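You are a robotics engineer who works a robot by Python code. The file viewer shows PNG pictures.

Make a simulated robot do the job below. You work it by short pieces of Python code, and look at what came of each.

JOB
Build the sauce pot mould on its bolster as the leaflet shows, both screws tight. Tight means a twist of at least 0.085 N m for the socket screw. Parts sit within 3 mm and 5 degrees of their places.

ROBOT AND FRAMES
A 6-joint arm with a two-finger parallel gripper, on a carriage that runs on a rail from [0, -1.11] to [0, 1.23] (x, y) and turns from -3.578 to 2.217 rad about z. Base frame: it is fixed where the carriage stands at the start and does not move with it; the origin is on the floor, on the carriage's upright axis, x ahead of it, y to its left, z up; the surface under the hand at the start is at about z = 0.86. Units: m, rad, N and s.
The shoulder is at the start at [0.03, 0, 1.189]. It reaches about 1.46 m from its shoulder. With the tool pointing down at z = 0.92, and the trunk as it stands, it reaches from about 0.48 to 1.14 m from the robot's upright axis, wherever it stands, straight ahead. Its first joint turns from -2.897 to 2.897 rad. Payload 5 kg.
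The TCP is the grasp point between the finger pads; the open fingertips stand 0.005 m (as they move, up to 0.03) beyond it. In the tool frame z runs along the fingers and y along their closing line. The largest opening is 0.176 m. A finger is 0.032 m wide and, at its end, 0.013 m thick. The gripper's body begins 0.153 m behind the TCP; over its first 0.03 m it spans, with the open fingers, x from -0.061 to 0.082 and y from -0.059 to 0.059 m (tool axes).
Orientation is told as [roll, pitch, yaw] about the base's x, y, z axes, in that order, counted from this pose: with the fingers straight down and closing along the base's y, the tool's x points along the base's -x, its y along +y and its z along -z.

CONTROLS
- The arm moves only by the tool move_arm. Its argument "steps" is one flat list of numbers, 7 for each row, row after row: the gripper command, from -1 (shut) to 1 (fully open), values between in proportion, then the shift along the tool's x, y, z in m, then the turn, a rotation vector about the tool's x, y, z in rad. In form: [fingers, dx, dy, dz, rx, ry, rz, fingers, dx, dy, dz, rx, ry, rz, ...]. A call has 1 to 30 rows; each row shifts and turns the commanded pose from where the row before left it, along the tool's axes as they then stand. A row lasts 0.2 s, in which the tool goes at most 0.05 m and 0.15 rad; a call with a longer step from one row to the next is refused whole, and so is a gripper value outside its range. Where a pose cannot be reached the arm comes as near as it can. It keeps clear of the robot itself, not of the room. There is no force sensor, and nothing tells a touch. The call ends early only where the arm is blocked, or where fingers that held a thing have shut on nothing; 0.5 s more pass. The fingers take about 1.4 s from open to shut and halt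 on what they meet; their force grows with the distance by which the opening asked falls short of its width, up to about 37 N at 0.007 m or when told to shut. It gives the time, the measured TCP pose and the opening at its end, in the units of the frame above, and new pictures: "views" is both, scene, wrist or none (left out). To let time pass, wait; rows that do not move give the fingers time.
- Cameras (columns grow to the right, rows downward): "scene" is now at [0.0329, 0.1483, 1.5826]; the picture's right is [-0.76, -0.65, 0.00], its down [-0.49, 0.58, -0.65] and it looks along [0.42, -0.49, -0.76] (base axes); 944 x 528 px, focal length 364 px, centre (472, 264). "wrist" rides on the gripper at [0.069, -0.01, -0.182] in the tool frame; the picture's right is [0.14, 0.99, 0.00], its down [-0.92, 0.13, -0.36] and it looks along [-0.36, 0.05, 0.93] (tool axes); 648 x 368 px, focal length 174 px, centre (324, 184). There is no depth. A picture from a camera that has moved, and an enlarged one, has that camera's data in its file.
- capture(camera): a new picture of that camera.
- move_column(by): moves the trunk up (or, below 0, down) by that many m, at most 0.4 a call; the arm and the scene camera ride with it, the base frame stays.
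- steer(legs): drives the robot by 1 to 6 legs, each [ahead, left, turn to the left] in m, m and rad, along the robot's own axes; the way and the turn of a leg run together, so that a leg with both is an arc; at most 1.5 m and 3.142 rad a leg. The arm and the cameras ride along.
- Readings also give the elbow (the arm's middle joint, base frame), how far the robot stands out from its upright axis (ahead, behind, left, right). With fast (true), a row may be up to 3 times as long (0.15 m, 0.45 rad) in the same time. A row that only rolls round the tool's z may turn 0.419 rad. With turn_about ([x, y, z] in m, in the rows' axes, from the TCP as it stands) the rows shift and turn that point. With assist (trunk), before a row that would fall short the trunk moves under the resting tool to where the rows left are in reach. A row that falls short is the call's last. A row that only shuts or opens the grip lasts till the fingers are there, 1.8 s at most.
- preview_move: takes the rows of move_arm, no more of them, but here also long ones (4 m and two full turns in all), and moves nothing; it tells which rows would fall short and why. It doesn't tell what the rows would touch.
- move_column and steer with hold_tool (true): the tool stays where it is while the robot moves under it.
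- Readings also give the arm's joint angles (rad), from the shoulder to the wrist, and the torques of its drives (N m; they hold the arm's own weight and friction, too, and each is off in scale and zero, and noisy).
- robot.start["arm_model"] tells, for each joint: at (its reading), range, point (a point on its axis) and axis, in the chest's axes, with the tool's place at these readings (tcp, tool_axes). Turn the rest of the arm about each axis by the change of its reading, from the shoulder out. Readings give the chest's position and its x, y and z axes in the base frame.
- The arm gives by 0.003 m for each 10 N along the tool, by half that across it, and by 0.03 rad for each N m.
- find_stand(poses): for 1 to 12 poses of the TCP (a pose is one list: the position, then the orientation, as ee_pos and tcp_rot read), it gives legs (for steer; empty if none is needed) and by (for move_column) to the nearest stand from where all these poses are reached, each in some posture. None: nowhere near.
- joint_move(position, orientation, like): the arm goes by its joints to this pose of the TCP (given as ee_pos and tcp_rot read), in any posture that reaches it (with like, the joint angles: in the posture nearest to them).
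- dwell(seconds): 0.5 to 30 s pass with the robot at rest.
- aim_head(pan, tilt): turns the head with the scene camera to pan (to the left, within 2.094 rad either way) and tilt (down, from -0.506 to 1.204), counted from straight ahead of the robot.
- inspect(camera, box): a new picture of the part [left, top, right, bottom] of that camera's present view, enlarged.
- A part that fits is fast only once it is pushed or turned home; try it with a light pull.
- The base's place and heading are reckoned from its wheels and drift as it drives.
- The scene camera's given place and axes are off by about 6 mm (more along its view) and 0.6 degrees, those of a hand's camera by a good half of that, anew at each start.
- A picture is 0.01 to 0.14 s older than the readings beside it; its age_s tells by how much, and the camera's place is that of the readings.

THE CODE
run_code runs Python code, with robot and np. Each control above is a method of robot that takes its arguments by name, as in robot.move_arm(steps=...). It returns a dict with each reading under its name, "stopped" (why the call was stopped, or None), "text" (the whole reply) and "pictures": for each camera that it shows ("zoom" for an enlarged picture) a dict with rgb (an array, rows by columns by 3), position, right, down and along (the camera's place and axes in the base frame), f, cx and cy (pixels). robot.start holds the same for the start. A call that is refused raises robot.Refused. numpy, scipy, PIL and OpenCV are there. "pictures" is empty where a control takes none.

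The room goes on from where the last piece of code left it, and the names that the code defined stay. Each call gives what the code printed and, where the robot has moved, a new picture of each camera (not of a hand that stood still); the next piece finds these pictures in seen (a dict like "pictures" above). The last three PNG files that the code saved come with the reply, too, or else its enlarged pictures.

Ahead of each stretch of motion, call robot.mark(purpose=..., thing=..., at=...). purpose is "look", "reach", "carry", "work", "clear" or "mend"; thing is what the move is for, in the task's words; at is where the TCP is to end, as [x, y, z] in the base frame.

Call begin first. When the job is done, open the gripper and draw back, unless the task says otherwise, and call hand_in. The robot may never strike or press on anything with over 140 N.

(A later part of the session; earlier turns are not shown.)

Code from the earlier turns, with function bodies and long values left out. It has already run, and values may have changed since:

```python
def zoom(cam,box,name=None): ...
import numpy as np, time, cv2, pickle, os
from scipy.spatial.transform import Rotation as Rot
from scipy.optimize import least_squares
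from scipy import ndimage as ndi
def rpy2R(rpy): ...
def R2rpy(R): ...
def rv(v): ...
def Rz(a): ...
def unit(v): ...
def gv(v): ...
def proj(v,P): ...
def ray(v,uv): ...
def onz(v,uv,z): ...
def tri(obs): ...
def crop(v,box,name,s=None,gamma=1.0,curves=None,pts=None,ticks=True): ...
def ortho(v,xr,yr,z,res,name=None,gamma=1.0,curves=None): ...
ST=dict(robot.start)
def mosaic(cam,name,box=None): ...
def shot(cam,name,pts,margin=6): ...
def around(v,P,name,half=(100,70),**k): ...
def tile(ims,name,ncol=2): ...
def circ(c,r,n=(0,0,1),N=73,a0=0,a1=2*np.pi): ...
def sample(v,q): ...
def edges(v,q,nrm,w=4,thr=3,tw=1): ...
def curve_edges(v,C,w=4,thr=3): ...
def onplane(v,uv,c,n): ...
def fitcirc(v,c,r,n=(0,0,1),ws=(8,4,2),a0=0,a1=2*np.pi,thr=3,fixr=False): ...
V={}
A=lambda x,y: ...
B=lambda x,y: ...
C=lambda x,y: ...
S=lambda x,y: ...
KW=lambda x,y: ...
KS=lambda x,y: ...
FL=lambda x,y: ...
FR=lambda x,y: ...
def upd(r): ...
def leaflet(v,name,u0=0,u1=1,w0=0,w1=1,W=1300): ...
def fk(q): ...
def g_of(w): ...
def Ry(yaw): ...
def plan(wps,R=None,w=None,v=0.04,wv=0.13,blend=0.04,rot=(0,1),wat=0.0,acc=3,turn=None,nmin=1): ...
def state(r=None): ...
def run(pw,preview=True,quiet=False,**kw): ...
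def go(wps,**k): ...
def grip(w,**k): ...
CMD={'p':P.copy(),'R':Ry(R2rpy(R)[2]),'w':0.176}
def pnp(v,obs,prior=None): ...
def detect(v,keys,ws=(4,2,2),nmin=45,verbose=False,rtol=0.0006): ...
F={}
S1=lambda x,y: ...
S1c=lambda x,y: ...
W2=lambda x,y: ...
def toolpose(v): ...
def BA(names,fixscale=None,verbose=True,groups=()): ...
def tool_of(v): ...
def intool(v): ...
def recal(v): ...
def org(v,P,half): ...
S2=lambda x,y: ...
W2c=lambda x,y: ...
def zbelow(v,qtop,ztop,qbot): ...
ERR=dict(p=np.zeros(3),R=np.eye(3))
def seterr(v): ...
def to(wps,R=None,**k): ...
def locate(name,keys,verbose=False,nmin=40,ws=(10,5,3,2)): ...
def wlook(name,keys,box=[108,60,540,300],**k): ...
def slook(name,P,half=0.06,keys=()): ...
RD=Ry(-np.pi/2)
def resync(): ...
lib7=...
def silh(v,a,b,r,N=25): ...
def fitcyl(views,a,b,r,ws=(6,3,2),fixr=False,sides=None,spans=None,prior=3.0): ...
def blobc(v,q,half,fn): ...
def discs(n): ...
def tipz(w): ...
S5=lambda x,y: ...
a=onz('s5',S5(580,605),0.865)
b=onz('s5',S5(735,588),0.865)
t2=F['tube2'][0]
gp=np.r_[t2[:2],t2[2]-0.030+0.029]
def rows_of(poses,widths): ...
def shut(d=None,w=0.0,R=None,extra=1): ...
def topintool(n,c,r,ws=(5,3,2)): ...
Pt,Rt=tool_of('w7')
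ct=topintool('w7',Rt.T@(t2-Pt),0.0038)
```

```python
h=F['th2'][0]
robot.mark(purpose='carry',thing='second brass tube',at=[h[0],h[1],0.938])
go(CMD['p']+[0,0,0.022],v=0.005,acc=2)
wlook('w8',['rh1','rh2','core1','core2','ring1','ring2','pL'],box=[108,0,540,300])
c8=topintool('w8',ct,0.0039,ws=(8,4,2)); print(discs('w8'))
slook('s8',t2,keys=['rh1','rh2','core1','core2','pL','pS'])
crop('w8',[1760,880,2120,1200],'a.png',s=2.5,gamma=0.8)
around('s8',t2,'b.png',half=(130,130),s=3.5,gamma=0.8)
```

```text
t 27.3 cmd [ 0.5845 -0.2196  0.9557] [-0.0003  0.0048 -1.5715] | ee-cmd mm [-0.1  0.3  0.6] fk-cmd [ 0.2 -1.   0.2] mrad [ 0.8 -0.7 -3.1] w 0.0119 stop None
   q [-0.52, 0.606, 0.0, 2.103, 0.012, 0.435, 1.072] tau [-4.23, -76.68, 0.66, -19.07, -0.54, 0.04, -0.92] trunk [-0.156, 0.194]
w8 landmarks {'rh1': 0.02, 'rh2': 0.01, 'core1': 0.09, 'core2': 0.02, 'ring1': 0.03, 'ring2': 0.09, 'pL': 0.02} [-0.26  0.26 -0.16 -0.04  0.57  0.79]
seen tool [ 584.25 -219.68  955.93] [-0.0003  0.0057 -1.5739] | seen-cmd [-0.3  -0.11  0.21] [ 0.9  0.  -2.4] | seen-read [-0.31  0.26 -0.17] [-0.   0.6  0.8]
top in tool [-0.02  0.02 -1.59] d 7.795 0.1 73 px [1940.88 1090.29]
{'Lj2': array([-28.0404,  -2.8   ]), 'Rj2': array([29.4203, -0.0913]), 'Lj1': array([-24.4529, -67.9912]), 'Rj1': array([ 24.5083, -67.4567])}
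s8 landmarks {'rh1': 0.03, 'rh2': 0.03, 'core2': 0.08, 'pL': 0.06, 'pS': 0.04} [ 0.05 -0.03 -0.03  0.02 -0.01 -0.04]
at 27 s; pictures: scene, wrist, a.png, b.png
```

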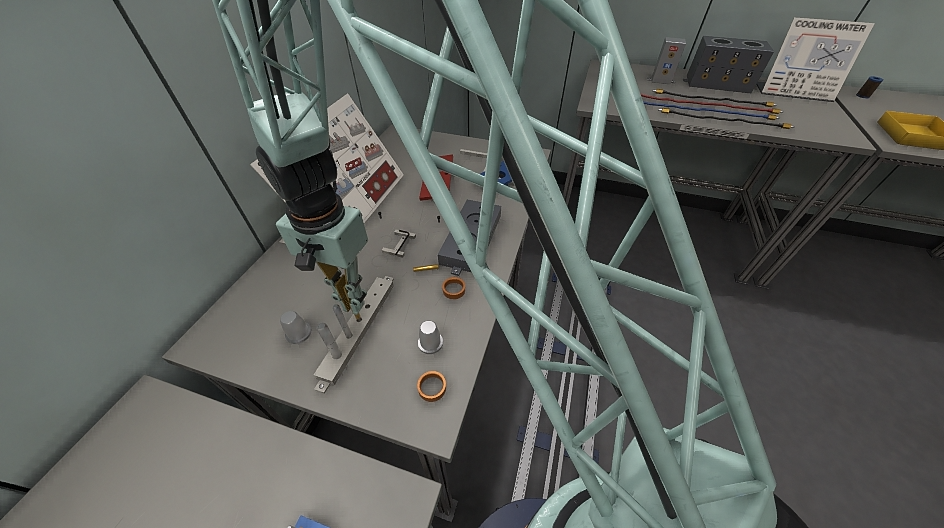

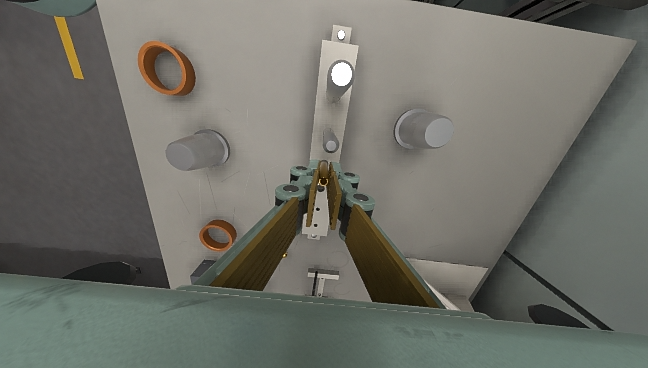

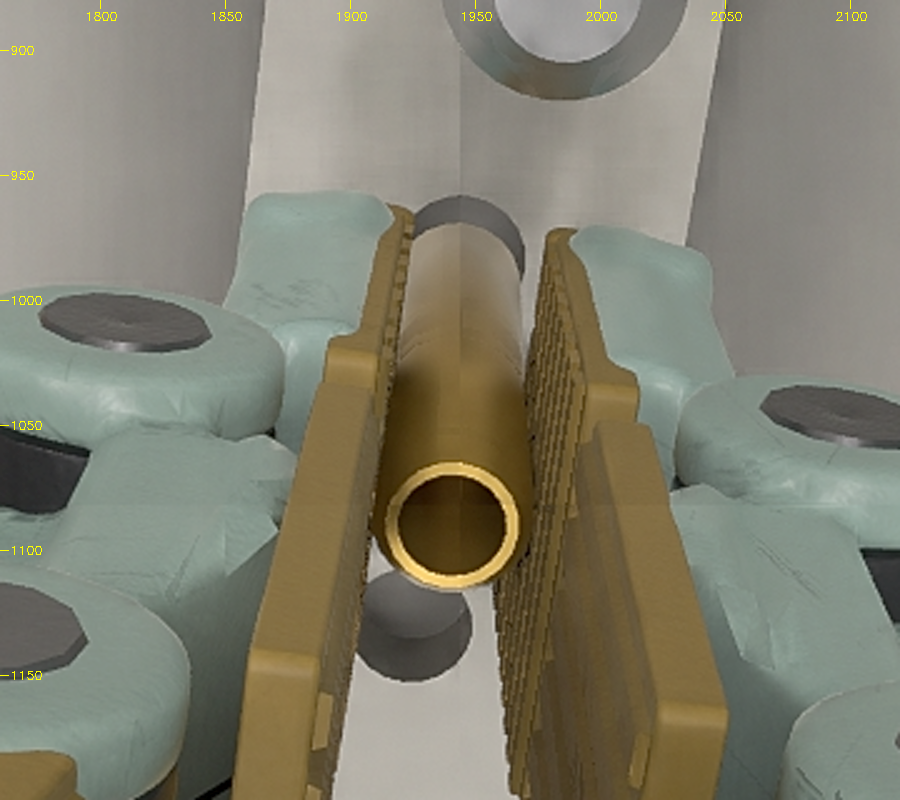

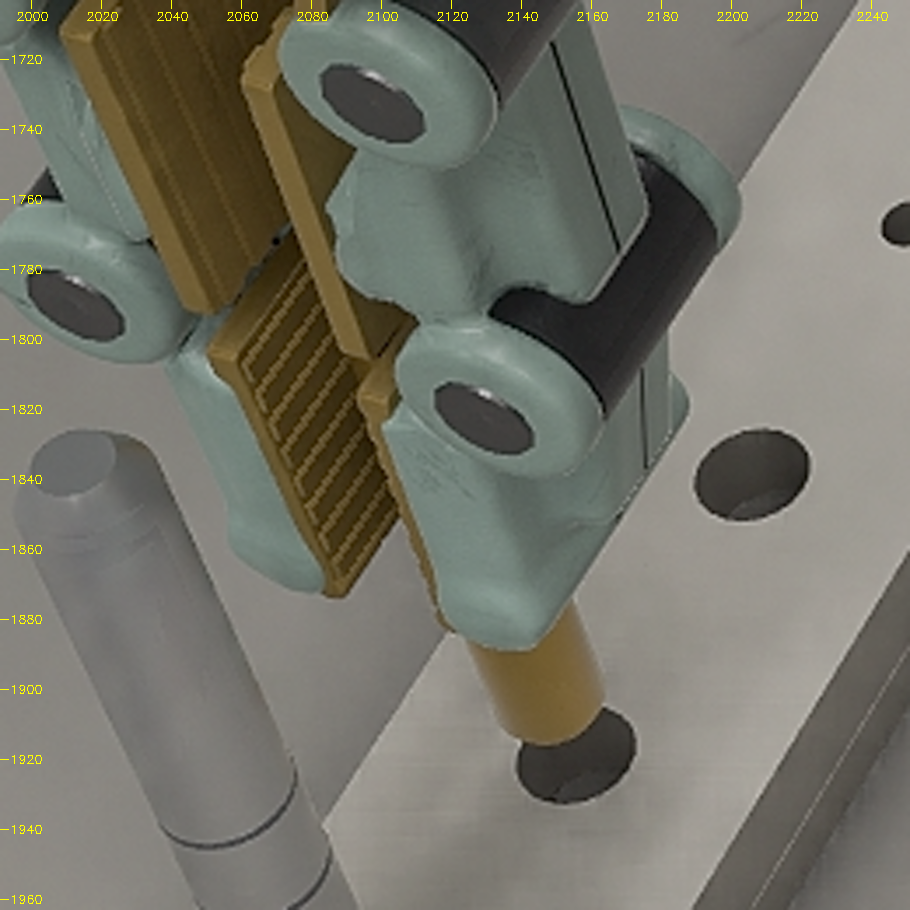

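```python
Pt,Rt=tool_of('w7'); TIP=Rt.T@(t2-[0,0,0.070]-Pt); RG=Rt.copy(); print(TIP*1e3)
tgt=h+[0,0,0.005]-RG@TIP
Pn,_=tool_of('w8')
to([[Pn[0],Pn[1],0.995],[tgt[0],tgt[1],0.995],tgt],R=RG,blend=[0.035,0.028],v=0.028,acc=5)
BK=['pilS','pilL','pk1','pk2','sh1','sh2','th1','th2']
wlook('w9',['pilS','pilL','pk1','sh1','sh2','th1','ring1','bbolt'],box=[108,0,540,300],verbose=True)
c8=topintool('w9',ct,0.0039,ws=(8,4,2))
slook('s9',h+[0,0,0.02],keys=BK)
Pt,Rt=tool_of('w9'); print('tip-hole',(Pt+Rt@TIP-h)*1e3)
print(fitcyl(['s9'],Pt+Rt@TIP+[0,0,0.003],Pt+Rt@TIP+[0,0,0.02],0.0059))
crop('w9',[1760,820,2120,1200],'a.png',s=2.5,gamma=0.8)
around('s9',h+[0,0,0.02],'b.png',half=(100,100),s=4.5,gamma=0.7)
```

```text
[-0.403   0.3354 68.4098]
t 31.6 cmd [ 0.4264 -0.537   0.9642] [-0.0003  0.0048 -1.5715] | ee-cmd mm [0.2 0.1 0.3] fk-cmd [ 0.  -1.6 -0.3] mrad [-0.5 -0.8 -1.4] w 0.0119 stop None
   q [-0.024, 0.686, 0.0, 1.866, 0.005, 0.593, 0.581] tau [-4.5, -87.44, 0.93, -22.21, -0.64, 0.18, -0.99] trunk [-0.156, 0.194]
   pilS [-0.02 -0.03  0.  ] d 14.2 0.13 73 True
   pilL [-0.03 -0.02  0.  ] d 20.27 0.18 73 True
   pk1 [0.   0.04 0.  ] d 56.77 0.22 28 False
   sh1 [-1.26  0.73  0.  ] d 8.36 0.32 31 False
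   sh2 [-1.69 -1.27  0.  ] d 6.52 0.31 16 False
   th1 [0.03 0.01 0.  ] d 12.52 0.14 57 True
   ring1 [ 0.   -0.03  0.  ] d 57.88 0.2 73 True
   bbolt [0.01 0.09 0.  ] d 8.48 0.35 70 True
w9 landmarks {'pilS': 0.1, 'pilL': 0.15, 'th1': 0.11, 'ring1': 0.17, 'bbolt': 0.43} [ 1.13 -0.72  0.17  0.22 -0.15 -0.  ]
seen tool [ 427.7  -538.41  964.4 ] [ 0.0005  0.0051 -1.5735] | seen-cmd [ 1.25 -1.41  0.15] [ 0.2 -0.8 -2. ] | seen-read [ 1.16 -0.68  0.15] [ 0.2 -0.1 -0. ]
top in tool [-0.05  0.02 -1.59] d 7.818 0.11 73 px [1940.85 1090.44]
s9 landmarks {'pilS': 0.02, 'pilL': 0.02, 'pk2': 0.09, 'sh1': 0.1, 'th2': 0.01} [-0.03 -0.    0.02 -0.03  0.03 -0.03]
tip-hole [ 1.6112 -1.3479  4.9426]
(array([ 0.4283, -0.5385,  0.8992]), array([ 0.4229, -0.5231,  0.9157]), np.float64(0.0051984290216084686), 0.004682140490376562, [25, 25])
at 32 s; pictures: scene, wrist, a.png, b.png
```

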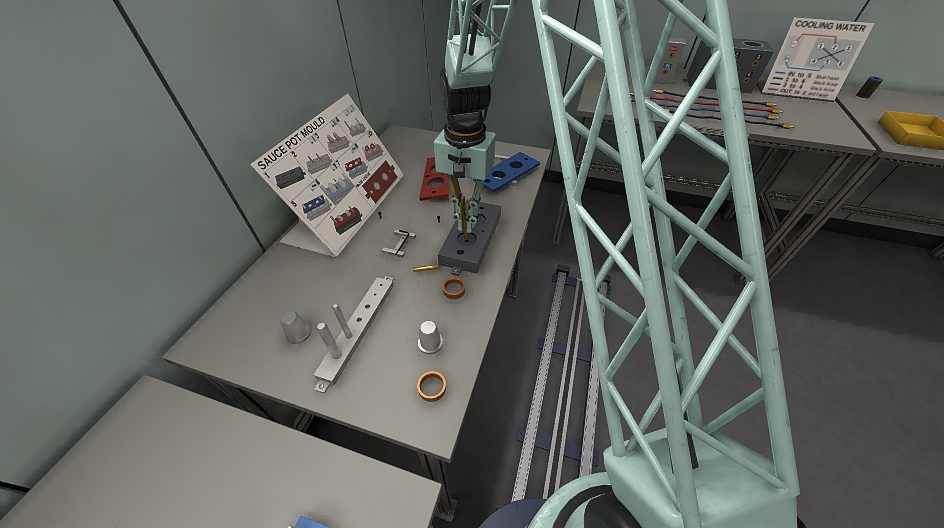

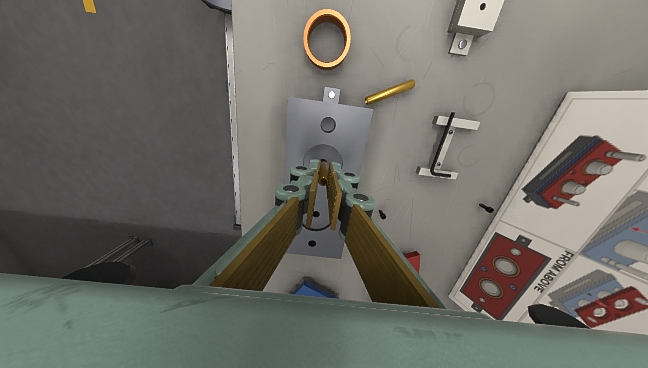

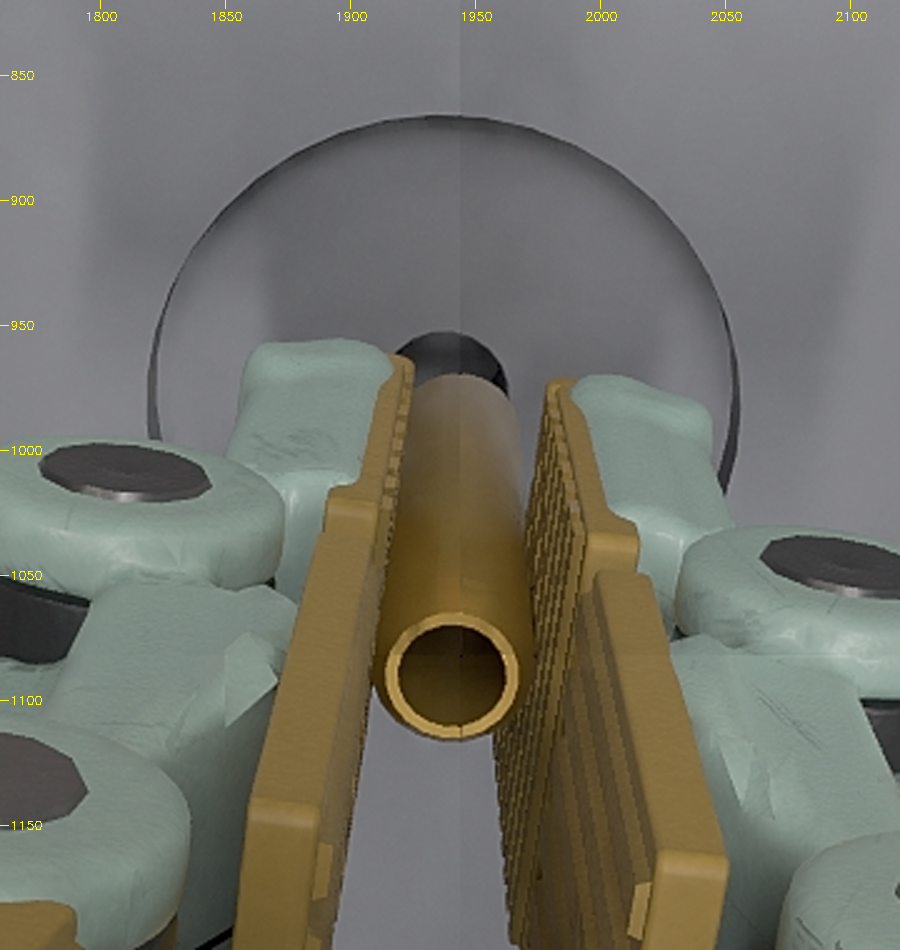

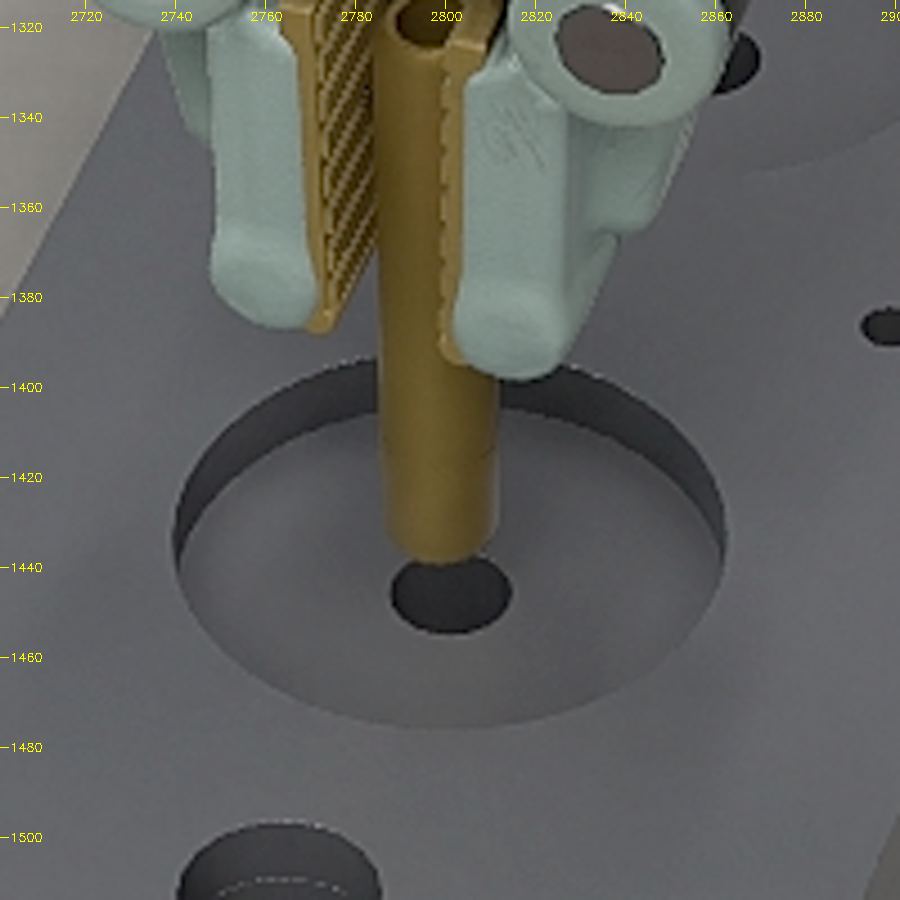

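```python
LK=['pilS','pilL','th1','ring1','bbolt']
def tipnow(n):
    Pt,Rt=tool_of(n); return Pt+Rt@TIP
to(h+[0,0,0.001]-RG@TIP,v=0.003,acc=1)
wlook('w10',LK,box=[270,0,378,300]); e=tipnow('w10')-h; print('tip-hole',e*1e3)
if np.linalg.norm(e[:2])<0.0008:
    to([h+[0,0,-0.002]-RG@TIP,h+[0,0,-0.021]-RG@TIP],v=0.004,acc=2,blend=0.001)
    wlook('w11',LK,box=[270,0,378,300]); e=tipnow('w11')-h; print('tip-hole',e*1e3)
    topintool('w11',ct,0.0039,ws=(8,4,2))
    crop('w11',[1760,820,2120,1200],'a.png',s=2,gamma=0.8)
```

```text
t 32.5 cmd [ 0.4249 -0.5357  0.9603] [-0.0003  0.0048 -1.5715] | ee-cmd mm [0.7 0.1 1. ] fk-cmd [ 0.6 -1.3 -0. ] mrad [ 0.3 -0.2 -1.4] w 0.0119 stop None
   q [-0.024, 0.689, 0.0, 1.871, 0.005, 0.586, 0.581] tau [-4.59, -86.32, 0.85, -22.27, -0.63, 0.08, -0.91] trunk [-0.156, 0.194]
w10 landmarks {'pilS': 0.06, 'pilL': 0.19, 'th1': 0.1, 'ring1': 0.13, 'bbolt': 0.44} [ 1.63 -0.43 -0.28 -0.08 -0.36 -0.27]
seen tool [ 427.21 -536.77  960.51] [ 0.0003  0.0053 -1.5738] | seen-cmd [ 2.31 -1.07  0.21] [ 0.5 -0.6 -2.3] | seen-read [ 1.68 -0.45 -0.27] [-0.1 -0.4 -0.3]
tip-hole [1.1034 0.316  1.0551]
at 32 s; pictures: scene, wrist, 414_zoom.png, 415_zoom.png, 416_zoom.png
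```

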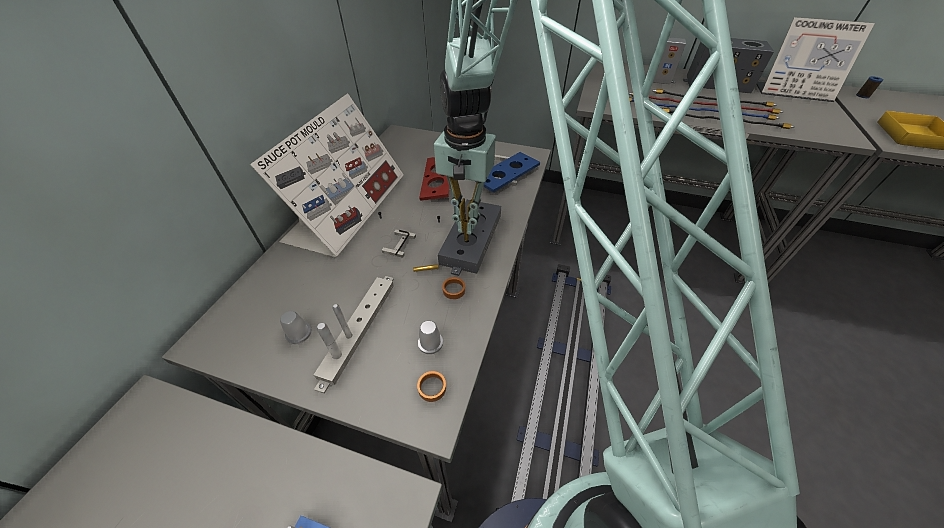

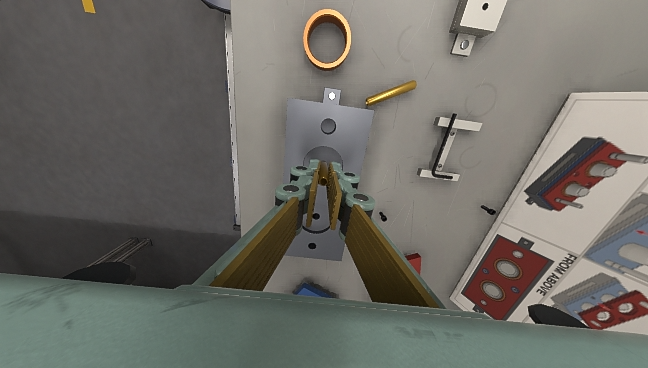

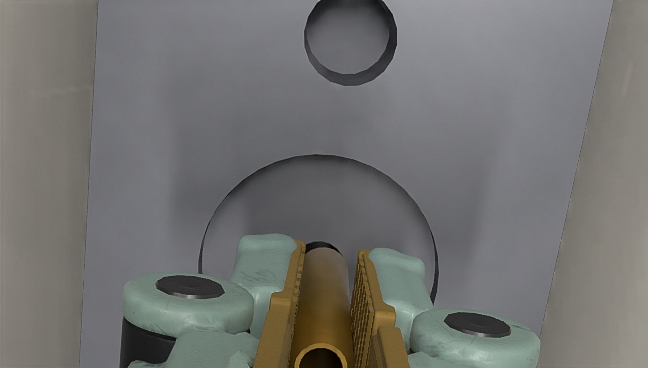

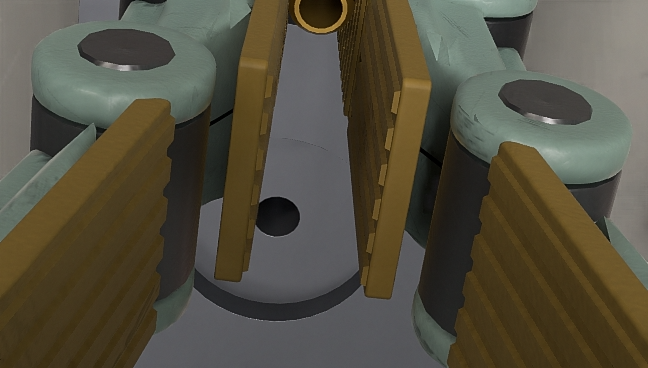

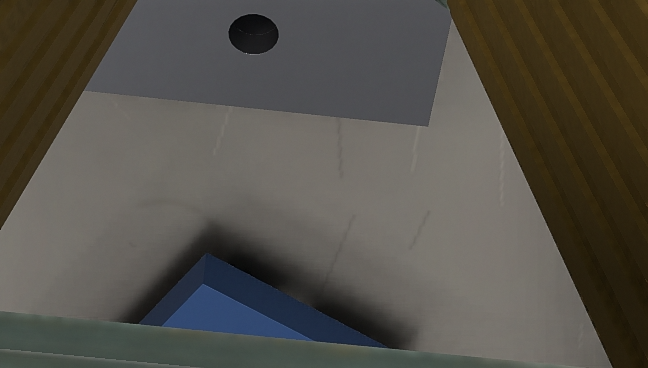

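```python
to([h+[0,0,0.0003]-RG@TIP,h+[0,0,-0.020]-RG@TIP],v=0.004,acc=3,blend=0.0005)
wlook('w11',LK,box=[270,0,378,300]); e=tipnow('w11')-h; print('tip-hole',e*1e3)
topintool('w11',ct,0.0039,ws=(8,4,2))
crop('w11',[1760,820,2120,1200],'a.png',s=1.5,gamma=0.8)
```

```text
t 34.5 cmd [ 0.4238 -0.536   0.9392] [-0.0003  0.0048 -1.5715] | ee-cmd mm [ 1.3 -0.9  0.1] fk-cmd [ 1.  -0.7  0.4] mrad [ 0.5  1.3 -1.8] w 0.0119 stop None
   q [-0.024, 0.714, 0.0, 1.878, 0.003, 0.555, 0.583] tau [-4.84, -86.78, 0.86, -21.25, -0.23, 0.05, -0.91] trunk [-0.156, 0.194]
w11 landmarks {'pilS': 0.02, 'pilL': 0.23, 'th1': 0.02, 'ring1': 0.12, 'bbolt': 0.48} [ 1.6   0.02  0.64 -0.41 -0.38  0.04]
seen tool [ 426.62 -536.88  940.14] [-0.001   0.0051 -1.5738] | seen-cmd [ 2.79 -0.84  0.89] [ 0.3  0.7 -2.3] | seen-read [ 1.67 -0.05  0.67] [-0.4 -0.4  0. ]
tip-hole [  0.4249   0.1897 -19.3141]
top in tool [-0.03  0.03 -1.59] d 7.807 0.06 73 px [1940.95 1090.36]
at 35 s; pictures: scene, wrist, a.png
```

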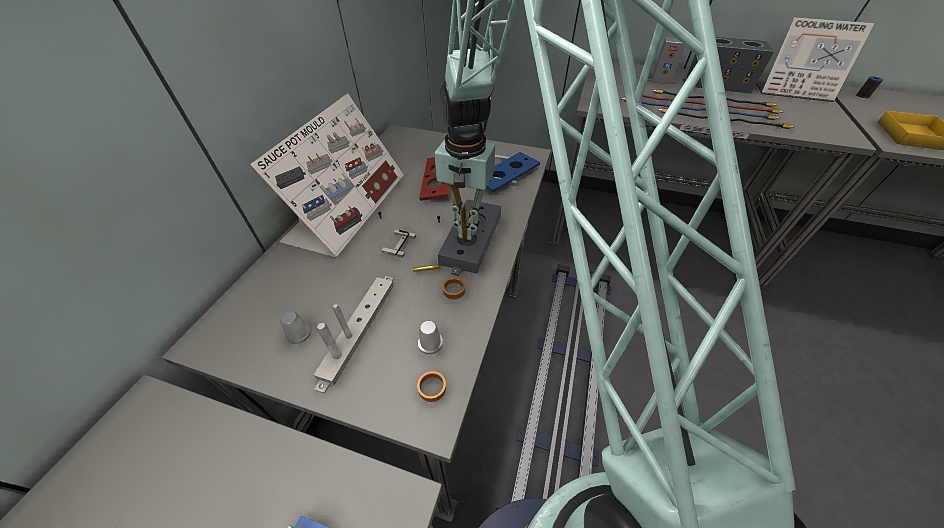

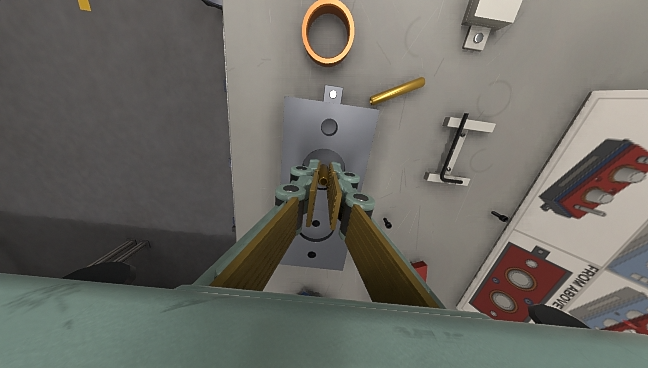

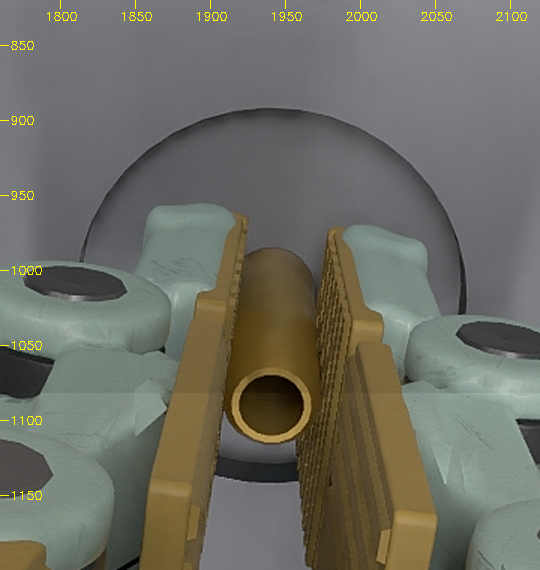

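```python
robot.mark(purpose='work',thing='second brass tube',at=(h+[0,0,-0.022]-RG@TIP).tolist())
go(CMD['p']+[0,0,-0.009],v=0.003,acc=1)
wlook('w12',LK,box=[270,0,378,300]); e=tipnow('w12')-h; print('tip-hole',e*1e3); topintool('w12',ct,0.0039,ws=(8,4,2))
crop('w12',[1760,820,2120,1200],'a.png',s=1.5,gamma=0.8)
```

```text
t 35.6 cmd [ 0.4238 -0.536   0.9302] [-0.0003  0.0048 -1.5715] | ee-cmd mm [1.8 0.5 6.2] fk-cmd [ 1.2 -0.4  4.2] mrad [ 2.7  1.5 -1.5] w 0.0119 stop None
   q [-0.024, 0.721, 0.0, 1.878, 0.005, 0.55, 0.581] tau [-4.1, -73.02, 0.47, -16.83, -0.5, -0.26, -0.96] trunk [-0.156, 0.194]
w12 landmarks {'pilS': 0.02, 'pilL': 0.27, 'th1': 0.01, 'ring1': 0.1, 'bbolt': 0.54} [ 1.14 -0.69  0.06 -1.34 -0.35 -0.26]
seen tool [ 426.5  -536.93  935.57] [-0.0009  0.0058 -1.5739] | seen-cmd [ 2.67 -0.89  5.32] [ 0.9  0.6 -2.4] | seen-read [ 1.18 -0.94  0.15] [-1.3 -0.4 -0.3]
tip-hole [  0.3152   0.1831 -23.8831]
top in tool [-0.06  0.03 -1.59] d 7.817 0.1 73 px [1940.93 1090.51]
at 36 s; pictures: scene, wrist, a.png
```

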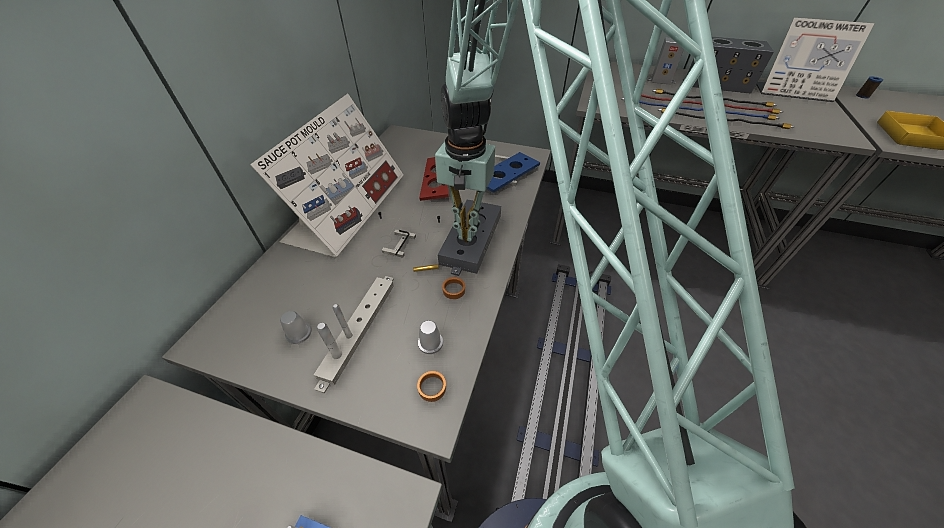

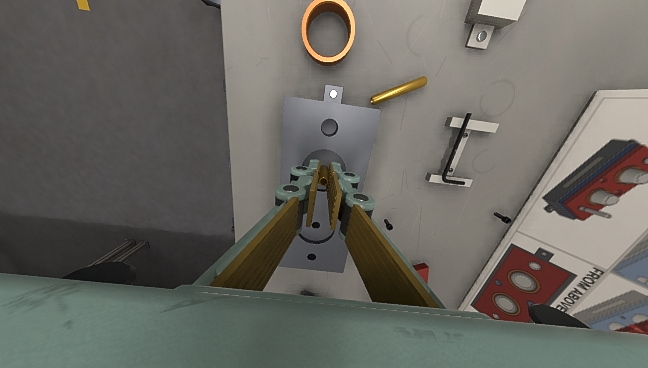

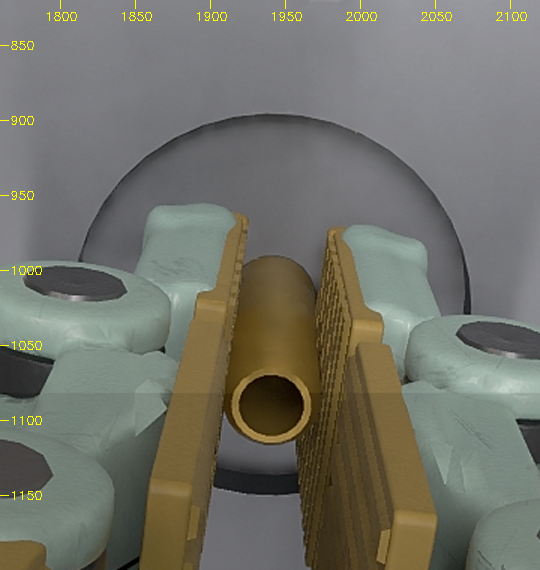

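```python
def depthfit(n,k,ds,a0,a1):
    c,r=F[k]; out=[]
    for d in ds:
        q=proj(n,circ(c-[0,0,d],r,a0=a0,a1=a1,N=15)); q2=proj(n,circ(c-[0,0,d],r-0.0004,a0=a0,a1=a1,N=15)); dq=q2-q
        out.append(abs((sample(n,q+dq)-sample(n,q-dq)).mean()))
    return ds[int(np.argmax(out))],np.round(out).astype(int)
print(depthfit('w0','th2',np.arange(0.015,0.029,0.0005),-np.pi/2-0.4,-np.pi/2+0.4))
print(depthfit('w0','pilL',np.arange(0.020,0.04,0.0005),-np.pi/2-0.6,-np.pi/2+0.6))
go(CMD['p']+[0.0005,0,0.0071],v=0.003,acc=1)
wlook('w13',LK,box=[270,0,378,300]); e=tipnow('w13')-h; print('tip-hole',e*1e3); topintool('w13',ct,0.0039,ws=(8,4,2))
crop('w13',[1760,820,2120,1200],'a.png',s=1,gamma=0.8)
```

```text
(np.float64(0.021500000000000005), array([ 2,  2,  2,  1,  1,  1,  1,  1,  3,  4,  1, 11, 25, 32, 29, 18,  5,  1,  1,  0,  1,  2,  2,  2,  2,  2,  6, 10, 12]))
(np.float64(0.02950000000000001), array([ 3,  3,  3,  3,  2,  2,  2,  2,  2,  2,  2,  3,  4,  4,  3,  2, 14, 28, 38, 41, 40, 31, 19,  8,  2,  0,  1,  2,  3,  3,  4,  4,  5,  6,  6,  7,  7,  7,
        6,  6]))
t 36.8 cmd [ 0.4243 -0.536   0.9373] [-0.0003  0.0048 -1.5715] | ee-cmd mm [-0.4 -0.1  0.7] fk-cmd [ 1.1 -1.7  1.5] mrad [ 4.2  1.2 -2.2] w 0.0119 stop None
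   q [-0.023, 0.717, 0.0, 1.873, 0.007, 0.56, 0.579] tau [-3.65, -87.33, 1.15, -22.77, -0.54, -0.64, -1.0] trunk [-0.156, 0.194]
w13 landmarks {'pilS': 0.02, 'pilL': 0.22, 'th1': 0.01, 'ring1': 0.14, 'bbolt': 0.56} [ 1.79 -0.56  0.08 -0.39 -0.22  0.22]
seen tool [ 426.5  -537.54  938.52] [-0.0014  0.0089 -1.5735] | seen-cmd [ 2.17 -1.5   1.18] [ 4.1  1.1 -2.1] | seen-read [ 1.85 -0.63  0.1 ] [-0.4 -0.2  0.2]
tip-hole [  0.2813  -0.2116 -20.9301]
top in tool [-0.05  0.04 -1.59] d 7.821 0.11 73 px [1940.96 1090.5 ]
at 37 s; pictures: scene, wrist, a.png
```

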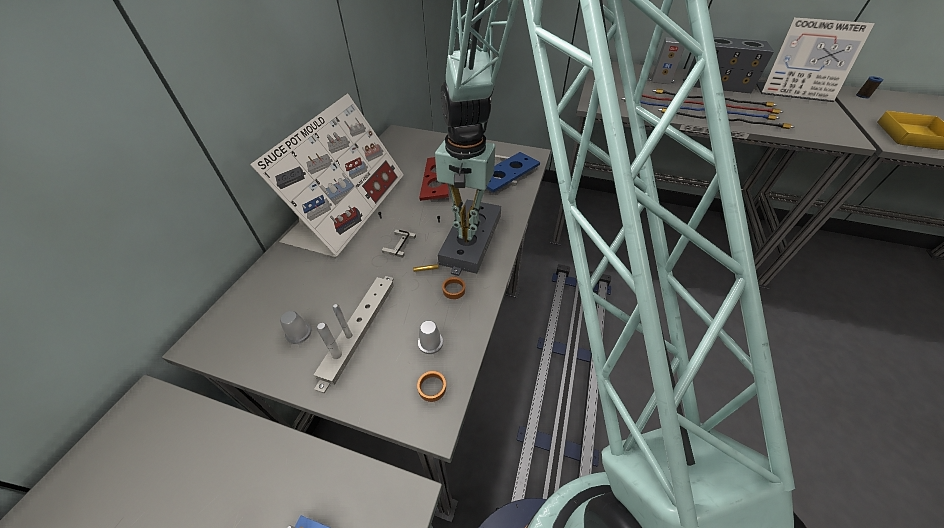

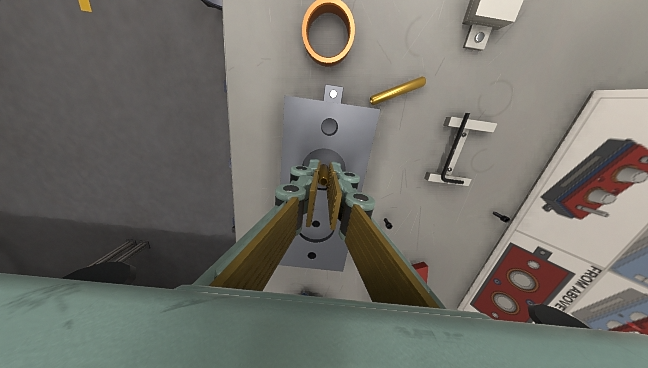

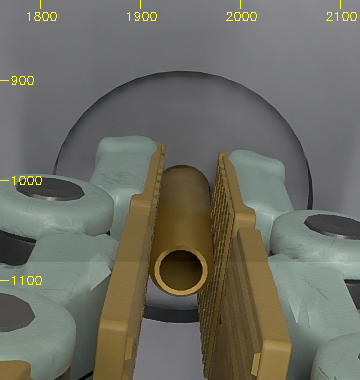

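```python
slook('s13',[0.5,-0.43,0.865],keys=['pilL','ring1','bbolt'])
mosaic('wrist','w13',[340,50,448,110]); locate('w13',LK)
a=np.array([0.530,-0.4185,0.865]); b=np.array([0.483,-0.444,0.865])
a,b,r,m,cnt=fitcyl(['s13','w13'],a,b,0.0059,ws=(14,8,4,2)); print(a,b,r,m,cnt)
u=unit(a-b); tt=np.arange(-0.05,0.05,0.0001); mid=(a+b)/2
for n in ('w13','s13'):
    S_=sample(n,proj(n,mid+tt[:,None]*u)); g=(S_[:,0]-S_[:,2])/(S_[:,0]+1)>0.33; print(n,tt[g].min(),tt[g].max())
for n in ('w5',):
    a5,b5=np.array([0.5297,-0.417,0.8655]),np.array([0.4828,-0.4419,0.8655]); S_=sample(n,proj(n,(a5+b5)/2+tt[:,None]*unit(a5-b5))); g=(S_[:,0]-S_[:,2])/(S_[:,0]+1)>0.33; print(n,tt[g].min(),tt[g].max(),V[n]['p'])
around('w13',mid,'a.png',half=(200,130),s=2.5,curves=silh('w13',a,b,r))
around('s13',mid,'b.png',half=(120,60),s=4,curves=silh('s13',a,b,r))
```

```text
s13 landmarks {'pilL': 0.04, 'ring1': 0.11, 'bbolt': 0.16} [ 0.01  0.03 -0.04  0.06  0.    0.02]
w13 landmarks {'pilS': 0.02, 'pilL': 0.22, 'th1': 0.01, 'ring1': 0.14, 'bbolt': 0.56} [ 1.79 -0.56  0.08 -0.39 -0.22  0.22]
[ 0.5304 -0.4191  0.8659] [ 0.483  -0.4438  0.8659] 0.004147085366519573 0.06876152443691011 [7, 25, 11, 25]
w13 -0.03419999999999955 0.036900000000002486
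s13 -0.03339999999999953 0.035100000000002435
w5 -0.03429999999999955 0.034800000000002426 [ 0.4931 -0.3909  1.2014]
at 37 s; pictures: a.png, b.png
```

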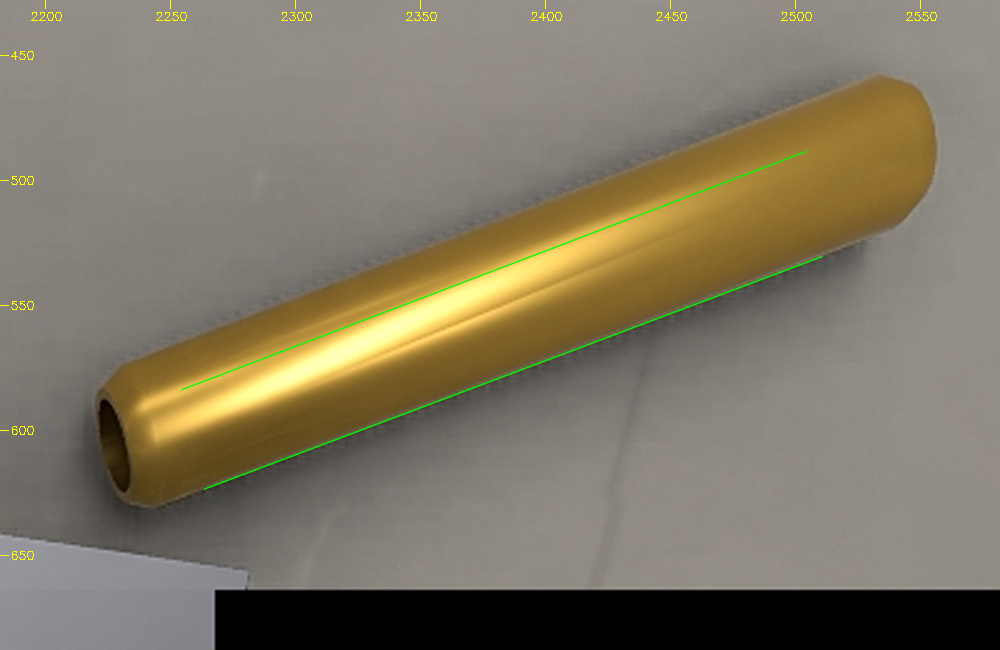

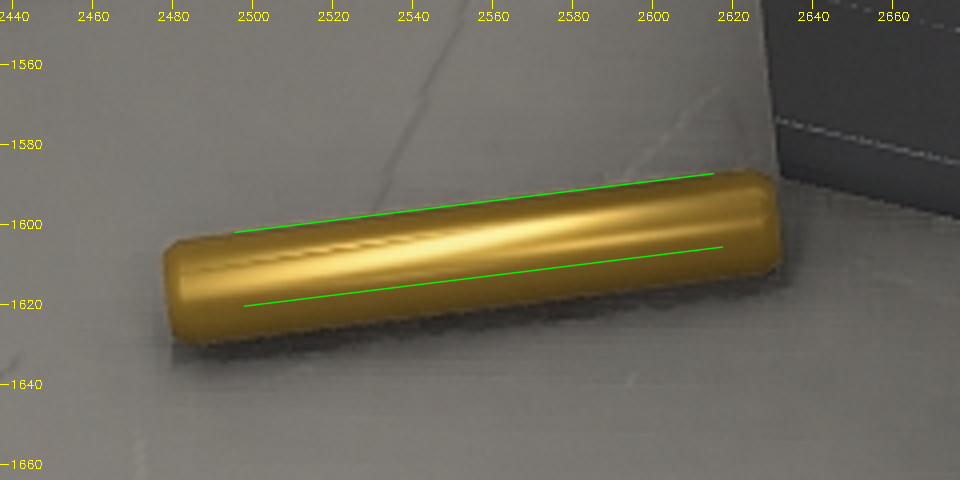

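```python
def tipz(w): return 0.0288-(0.092-np.sqrt(0.092**2-((w-0.052)/2)**2))
def ik(P,R,q0):
    q=np.array(q0,float); idx=[0,1,3,4,5,6]
    for it in range(60):
        p,r,J=fk(q); e=np.r_[P-p,Rot.from_matrix(R@r.T).as_rotvec()]
        if np.linalg.norm(e)<1e-6: break
        Jj=J[:,idx]; dq=Jj.T@np.linalg.solve(Jj@Jj.T+1e-5*np.eye(6),e); q[idx]+=dq*min(1,0.2/abs(dq).max())
    return q
def jpath(poses,q0=None,step=1):
    q=np.array(ST['joint angles'] if q0 is None else q0); Q=[]
    for P,R in poses: q=ik(P,R,q); Q.append(q)
    Q=np.array(Q)
    for i in range(0,len(Q),step): print(np.round(poses[i][0],3),np.round(Q[i],2))
    return Q
n_=np.array([-u[1],u[0],0])
a,b,r,m,cnt=fitcyl(['s13','w13'],a+n_*0.0018,b+n_*0.0018,0.0059,ws=(3,2,2)); print(a,b,r,m,cnt)
u=unit(np.r_[(a-b)[:2],0]); c,rr,rms,k,_=fitcirc('w13',b-u*0.0065,0.0039,n=u,ws=(4,3,2)); print(c,rr,rms,k)
EN=b+u*((c-b)@u); EP=EN+0.068*u; print(EN,EP,u)
def Rtilt(u,th):
    z=-u*np.sin(th)-np.array([0,0,1])*np.cos(th); x=-u*np.cos(th)+np.array([0,0,1])*np.sin(th); return np.array([x,np.cross(z,x),z]).T
ZT=0.8592
RP=Rtilt(u,np.pi/4); corner=np.r_[(EP-0.012*u)[:2],ZT]; GP=corner-RP@[-0.0155,0,tipz(0.024)]; print(GP)
save=dict(CMD)
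p=CMD['p']
pw=plan([[p[0],p[1],1.01],[GP[0],GP[1],1.01],GP+[0,0,0.03]],R=RP,blend=[0.035,0.05],rot=(0.16,0.92),v=0.03,wv=0.14)
Q=jpath(pw[0],step=2)
print(len(pw[0]),robot.preview_move(steps=[float(x) for r in rows_of(*pw) for x in r])['text'])
CMD['p'],CMD['R']=pw[0][-1]
RI=Rtilt(u,-np.pi/4)
pw2=plan([[GP[0],GP[1],1.03],[0.49,-0.56,1.04],[0.41,-0.635,1.02],[0.41,-0.635,0.96]],R=RI,rot=(0.1,0.8),v=0.03,wv=0.12); jpath(pw2[0],Q[-1],step=2)
CMD.update(save)
crop('w13',[1760,820,2120,1200],'a.png',s=0.5,gamma=0.8)
```

```text
[ 0.5297 -0.4176  0.8651] [ 0.4821 -0.4422  0.8652] 0.005932382783988847 0.09578547715454964 [25, 25, 25, 25]
[ 0.4764 -0.4452  0.8658] 0.0038694079034799714 0.2935146370378258 64
[ 0.4764 -0.4452  0.8652] [ 0.5367 -0.4139  0.8652] [0.8878 0.4602 0.    ]
[ 0.5338 -0.4154  0.8898]
[ 0.424 -0.536  0.943] [-0.02  0.71  0.    1.88  0.    0.56  0.58]
[ 0.425 -0.536  0.984] [-0.02  0.66  0.    1.87  0.    0.62  0.58]
[ 0.44  -0.518  1.009] [-0.08  0.66  0.    1.79 -0.08  0.8   0.45]
[ 0.459 -0.498  1.01 ] [-0.15  0.7   0.    1.73 -0.15  0.93  0.32]
[ 0.476 -0.479  1.01 ] [-0.22  0.73  0.    1.68 -0.23  1.04  0.19]
[ 0.492 -0.462  1.01 ] [-0.29  0.76  0.    1.64 -0.31  1.12  0.04]
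[ 0.508 -0.444  1.009] [-0.36  0.79  0.    1.62 -0.39  1.19 -0.11]
[ 0.523 -0.427  1.   ] [-0.43  0.82  0.    1.62 -0.48  1.22 -0.25]
[ 0.533 -0.417  0.976] [-0.48  0.86  0.    1.64 -0.58  1.21 -0.39]
[ 0.534 -0.415  0.941] [-0.52  0.91  0.    1.68 -0.69  1.17 -0.49]
[ 0.534 -0.415  0.92 ] [-0.52  0.93  0.    1.68 -0.69  1.15 -0.47]
21 every row is in reach
[ 0.534 -0.415  0.925] [-0.52  0.93  0.    1.68 -0.69  1.15 -0.48]
[ 0.534 -0.415  0.965] [-0.52  0.87  0.    1.69 -0.67  1.17 -0.52]
[ 0.532 -0.42   1.014] [-0.45  0.73  0.    1.75 -0.55  1.03 -0.67]
[ 0.523 -0.451  1.032] [-0.33  0.65  0.    1.78 -0.38  0.88 -0.89]
[ 0.513 -0.485  1.035] [-0.2   0.62  0.    1.79 -0.13  0.75 -1.2 ]
[ 0.503 -0.517  1.037] [-0.06  0.63  0.    1.79  0.21  0.72 -1.58]
[ 0.49  -0.55   1.038] [ 0.07  0.66  0.    1.76  0.53  0.79 -1.95]
[ 0.466 -0.582  1.034] [ 0.2   0.73  0.    1.72  0.76  0.93 -2.23]
[ 0.429 -0.617  1.023] [ 0.31  0.82  0.    1.65  0.88  1.1  -2.4 ]
[ 0.41  -0.635  0.981] [ 0.34  0.88  0.    1.62  0.88  1.09 -2.44]
[ 0.41  -0.635  0.96 ] [ 0.34  0.91  0.    1.62  0.89  1.08 -2.46]
at 37 s; pictures: scene, wrist, a.png
```

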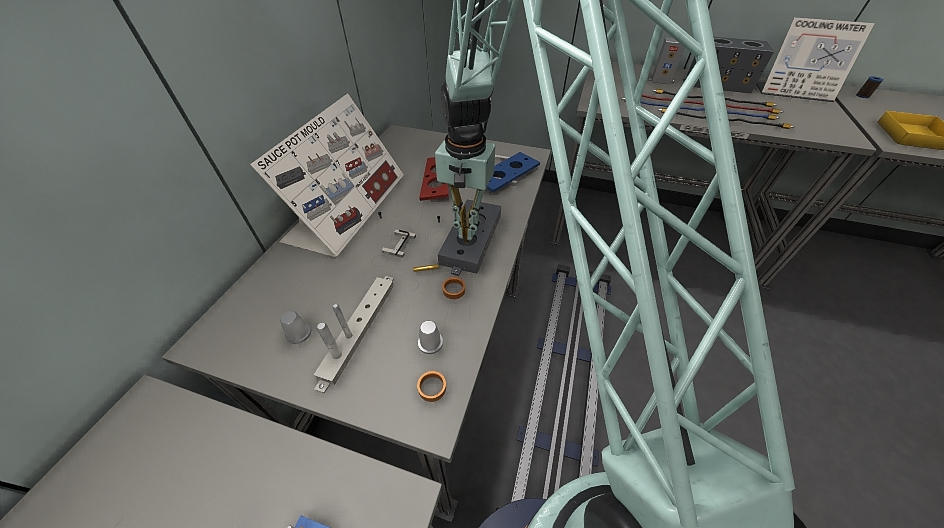

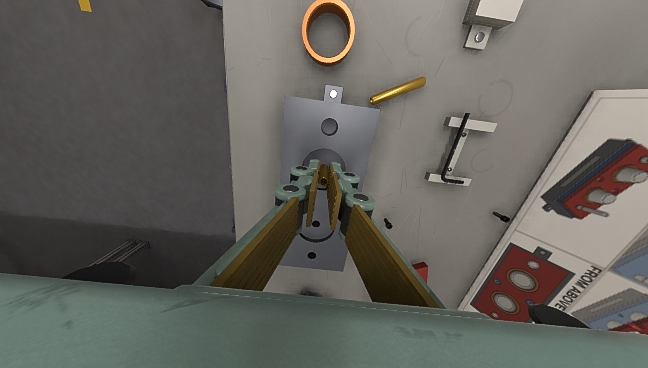

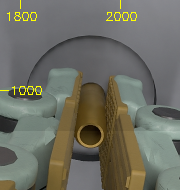

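```python
go(CMD['p']+[0,0.0004,-0.0065],v=0.0035,acc=1)
robot.mark(purpose='clear',thing='second brass tube',at=[h[0],h[1],1.0])
shut(w=0.026,extra=0)
ERR['p']=np.array([0.001,-0.001,0.0]); ERR['R']=np.eye(3)
robot.mark(purpose='mend',thing='fallen brass tube',at=GP.tolist())
to([[h[0],h[1],1.015],[GP[0],GP[1],1.01],GP+[0,0,0.025]],R=RP,blend=[0.035,0.05],rot=(0.18,0.92),v=0.028,wv=0.13,acc=4)
wlook('w14',['pilS','pilL','pk1','pk2','sh1','sh2','th1','ring1','ring2','core1','bbolt'],box=[0,0,648,300],verbose=True)
slook('s14',[0.5,-0.45,0.89],half=0.1,keys=['pilL','ring1','bbolt','rh1','rh2','sh1','sh2'])
print(fitcyl(['s14','w14'],a,b,0.0059,ws=(4,2,2),spans={0:(0.5,1)}))
crop('w14',[1700,700,2200,1300],'a.png',s=1.5,gamma=0.8)
around('s14',corner+[0,0,0.02],'b.png',half=(300,250),s=1.6,gamma=0.8)
```

```text
t 37.6 cmd [ 0.4243 -0.5356  0.9308] [-0.0003  0.0048 -1.5715] | ee-cmd mm [ 1.2 -2.   4.7] fk-cmd [ 0.4 -1.1  3.6] mrad [ 3.3  0.7 -2.2] w 0.0119 stop None
   q [-0.023, 0.721, 0.0, 1.878, 0.007, 0.55, 0.579] tau [-3.85, -75.7, 0.97, -18.7, -0.66, -0.25, -0.92] trunk [-0.156, 0.194]
t 38.4 cmd [ 0.4243 -0.5356  0.9308] [-0.0003  0.0048 -1.5715] | ee-cmd mm [ 0.6 -0.6  0.6] fk-cmd [ 0.9 -1.8  1.4] mrad [ 1.6 -0.4 -2.2] w 0.0264 stop None
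   q [-0.023, 0.724, 0.0, 1.878, 0.007, 0.545, 0.579] tau [-4.04, -88.06, 1.1, -20.54, -0.71, 0.06, -0.86] trunk [-0.156, 0.194]
t 43.6 cmd [ 0.5328 -0.4144  0.9148] [0.     0.7854 0.4783] | ee-cmd mm [1.8 1.1 1.2] fk-cmd [ 0.5 -0.8 -0. ] mrad [-1.7  3.3 -5.8] w 0.0264 stop None
   q [-0.52, 0.942, 0.0, 1.677, -0.693, 1.15, -0.466] tau [-3.72, -98.19, 0.82, -18.51, -2.0, 1.8, -0.99] trunk [-0.156, 0.194]
   pilS [0.   0.02 0.  ] d 14.13 0.19 72 True
   pilL [ 0.02 -0.02  0.  ] d 20.13 0.18 73 True
   pk1 [0.08 0.   0.  ] d 56.66 0.19 55 True
   pk2 [ 0.08 -0.06  0.  ] d 56.66 0.14 52 True
   sh1 [-0.01  0.01  0.  ] d 6.2 0.16 73 True
   sh2 [0.   0.03 0.  ] d 6.23 0.15 73 True
   th1 [-0.03 -0.    0.  ] d 12.44 0.19 73 True
   ring1 [ 0.02 -0.01  0.  ] d 57.84 0.18 72 True
   ring2 [ 0.02 -0.    0.  ] d 57.85 0.18 70 True
   core1 [ 0.03 -0.01  0.  ] d 32.0 0.18 72 True
   bbolt [-0.49 -0.19  0.  ] d 9.14 0.31 66 True
w14 landmarks {'pilS': 0.06, 'pilL': 0.08, 'pk1': 0.24, 'pk2': 0.35, 'sh1': 0.08, 'sh2': 0.12, 'th1': 0.11, 'ring1': 0.06, 'ring2': 0.07, 'core1': 0.08, 'bbolt': 1.56} [ 0.8  -0.11 -0.18 -2.88 -2.08  2.78]
seen tool [ 535.17 -415.09  915.12] [-0.0053  0.7888  0.4716] | seen-cmd [ 2.41 -0.66  0.35] [-4.9  1.3 -2.9] | seen-read [ 1.24 -0.81 -0.25] [-2.9 -2.1  2.8]
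s14 landmarks {'pilL': 1.16, 'ring1': 0.1, 'rh1': 0.1, 'rh2': 0.1, 'sh1': 0.17} [-0.08  0.07  0.09  0.01  0.01 -0.04]
(array([ 0.5295, -0.4173,  0.8653]), array([ 0.4822, -0.4423,  0.8651]), np.float64(0.005894416275469951), 0.20218647922864225, [25, 25, 25, 25])
at 44 s; pictures: scene, wrist, a.png, b.png
```

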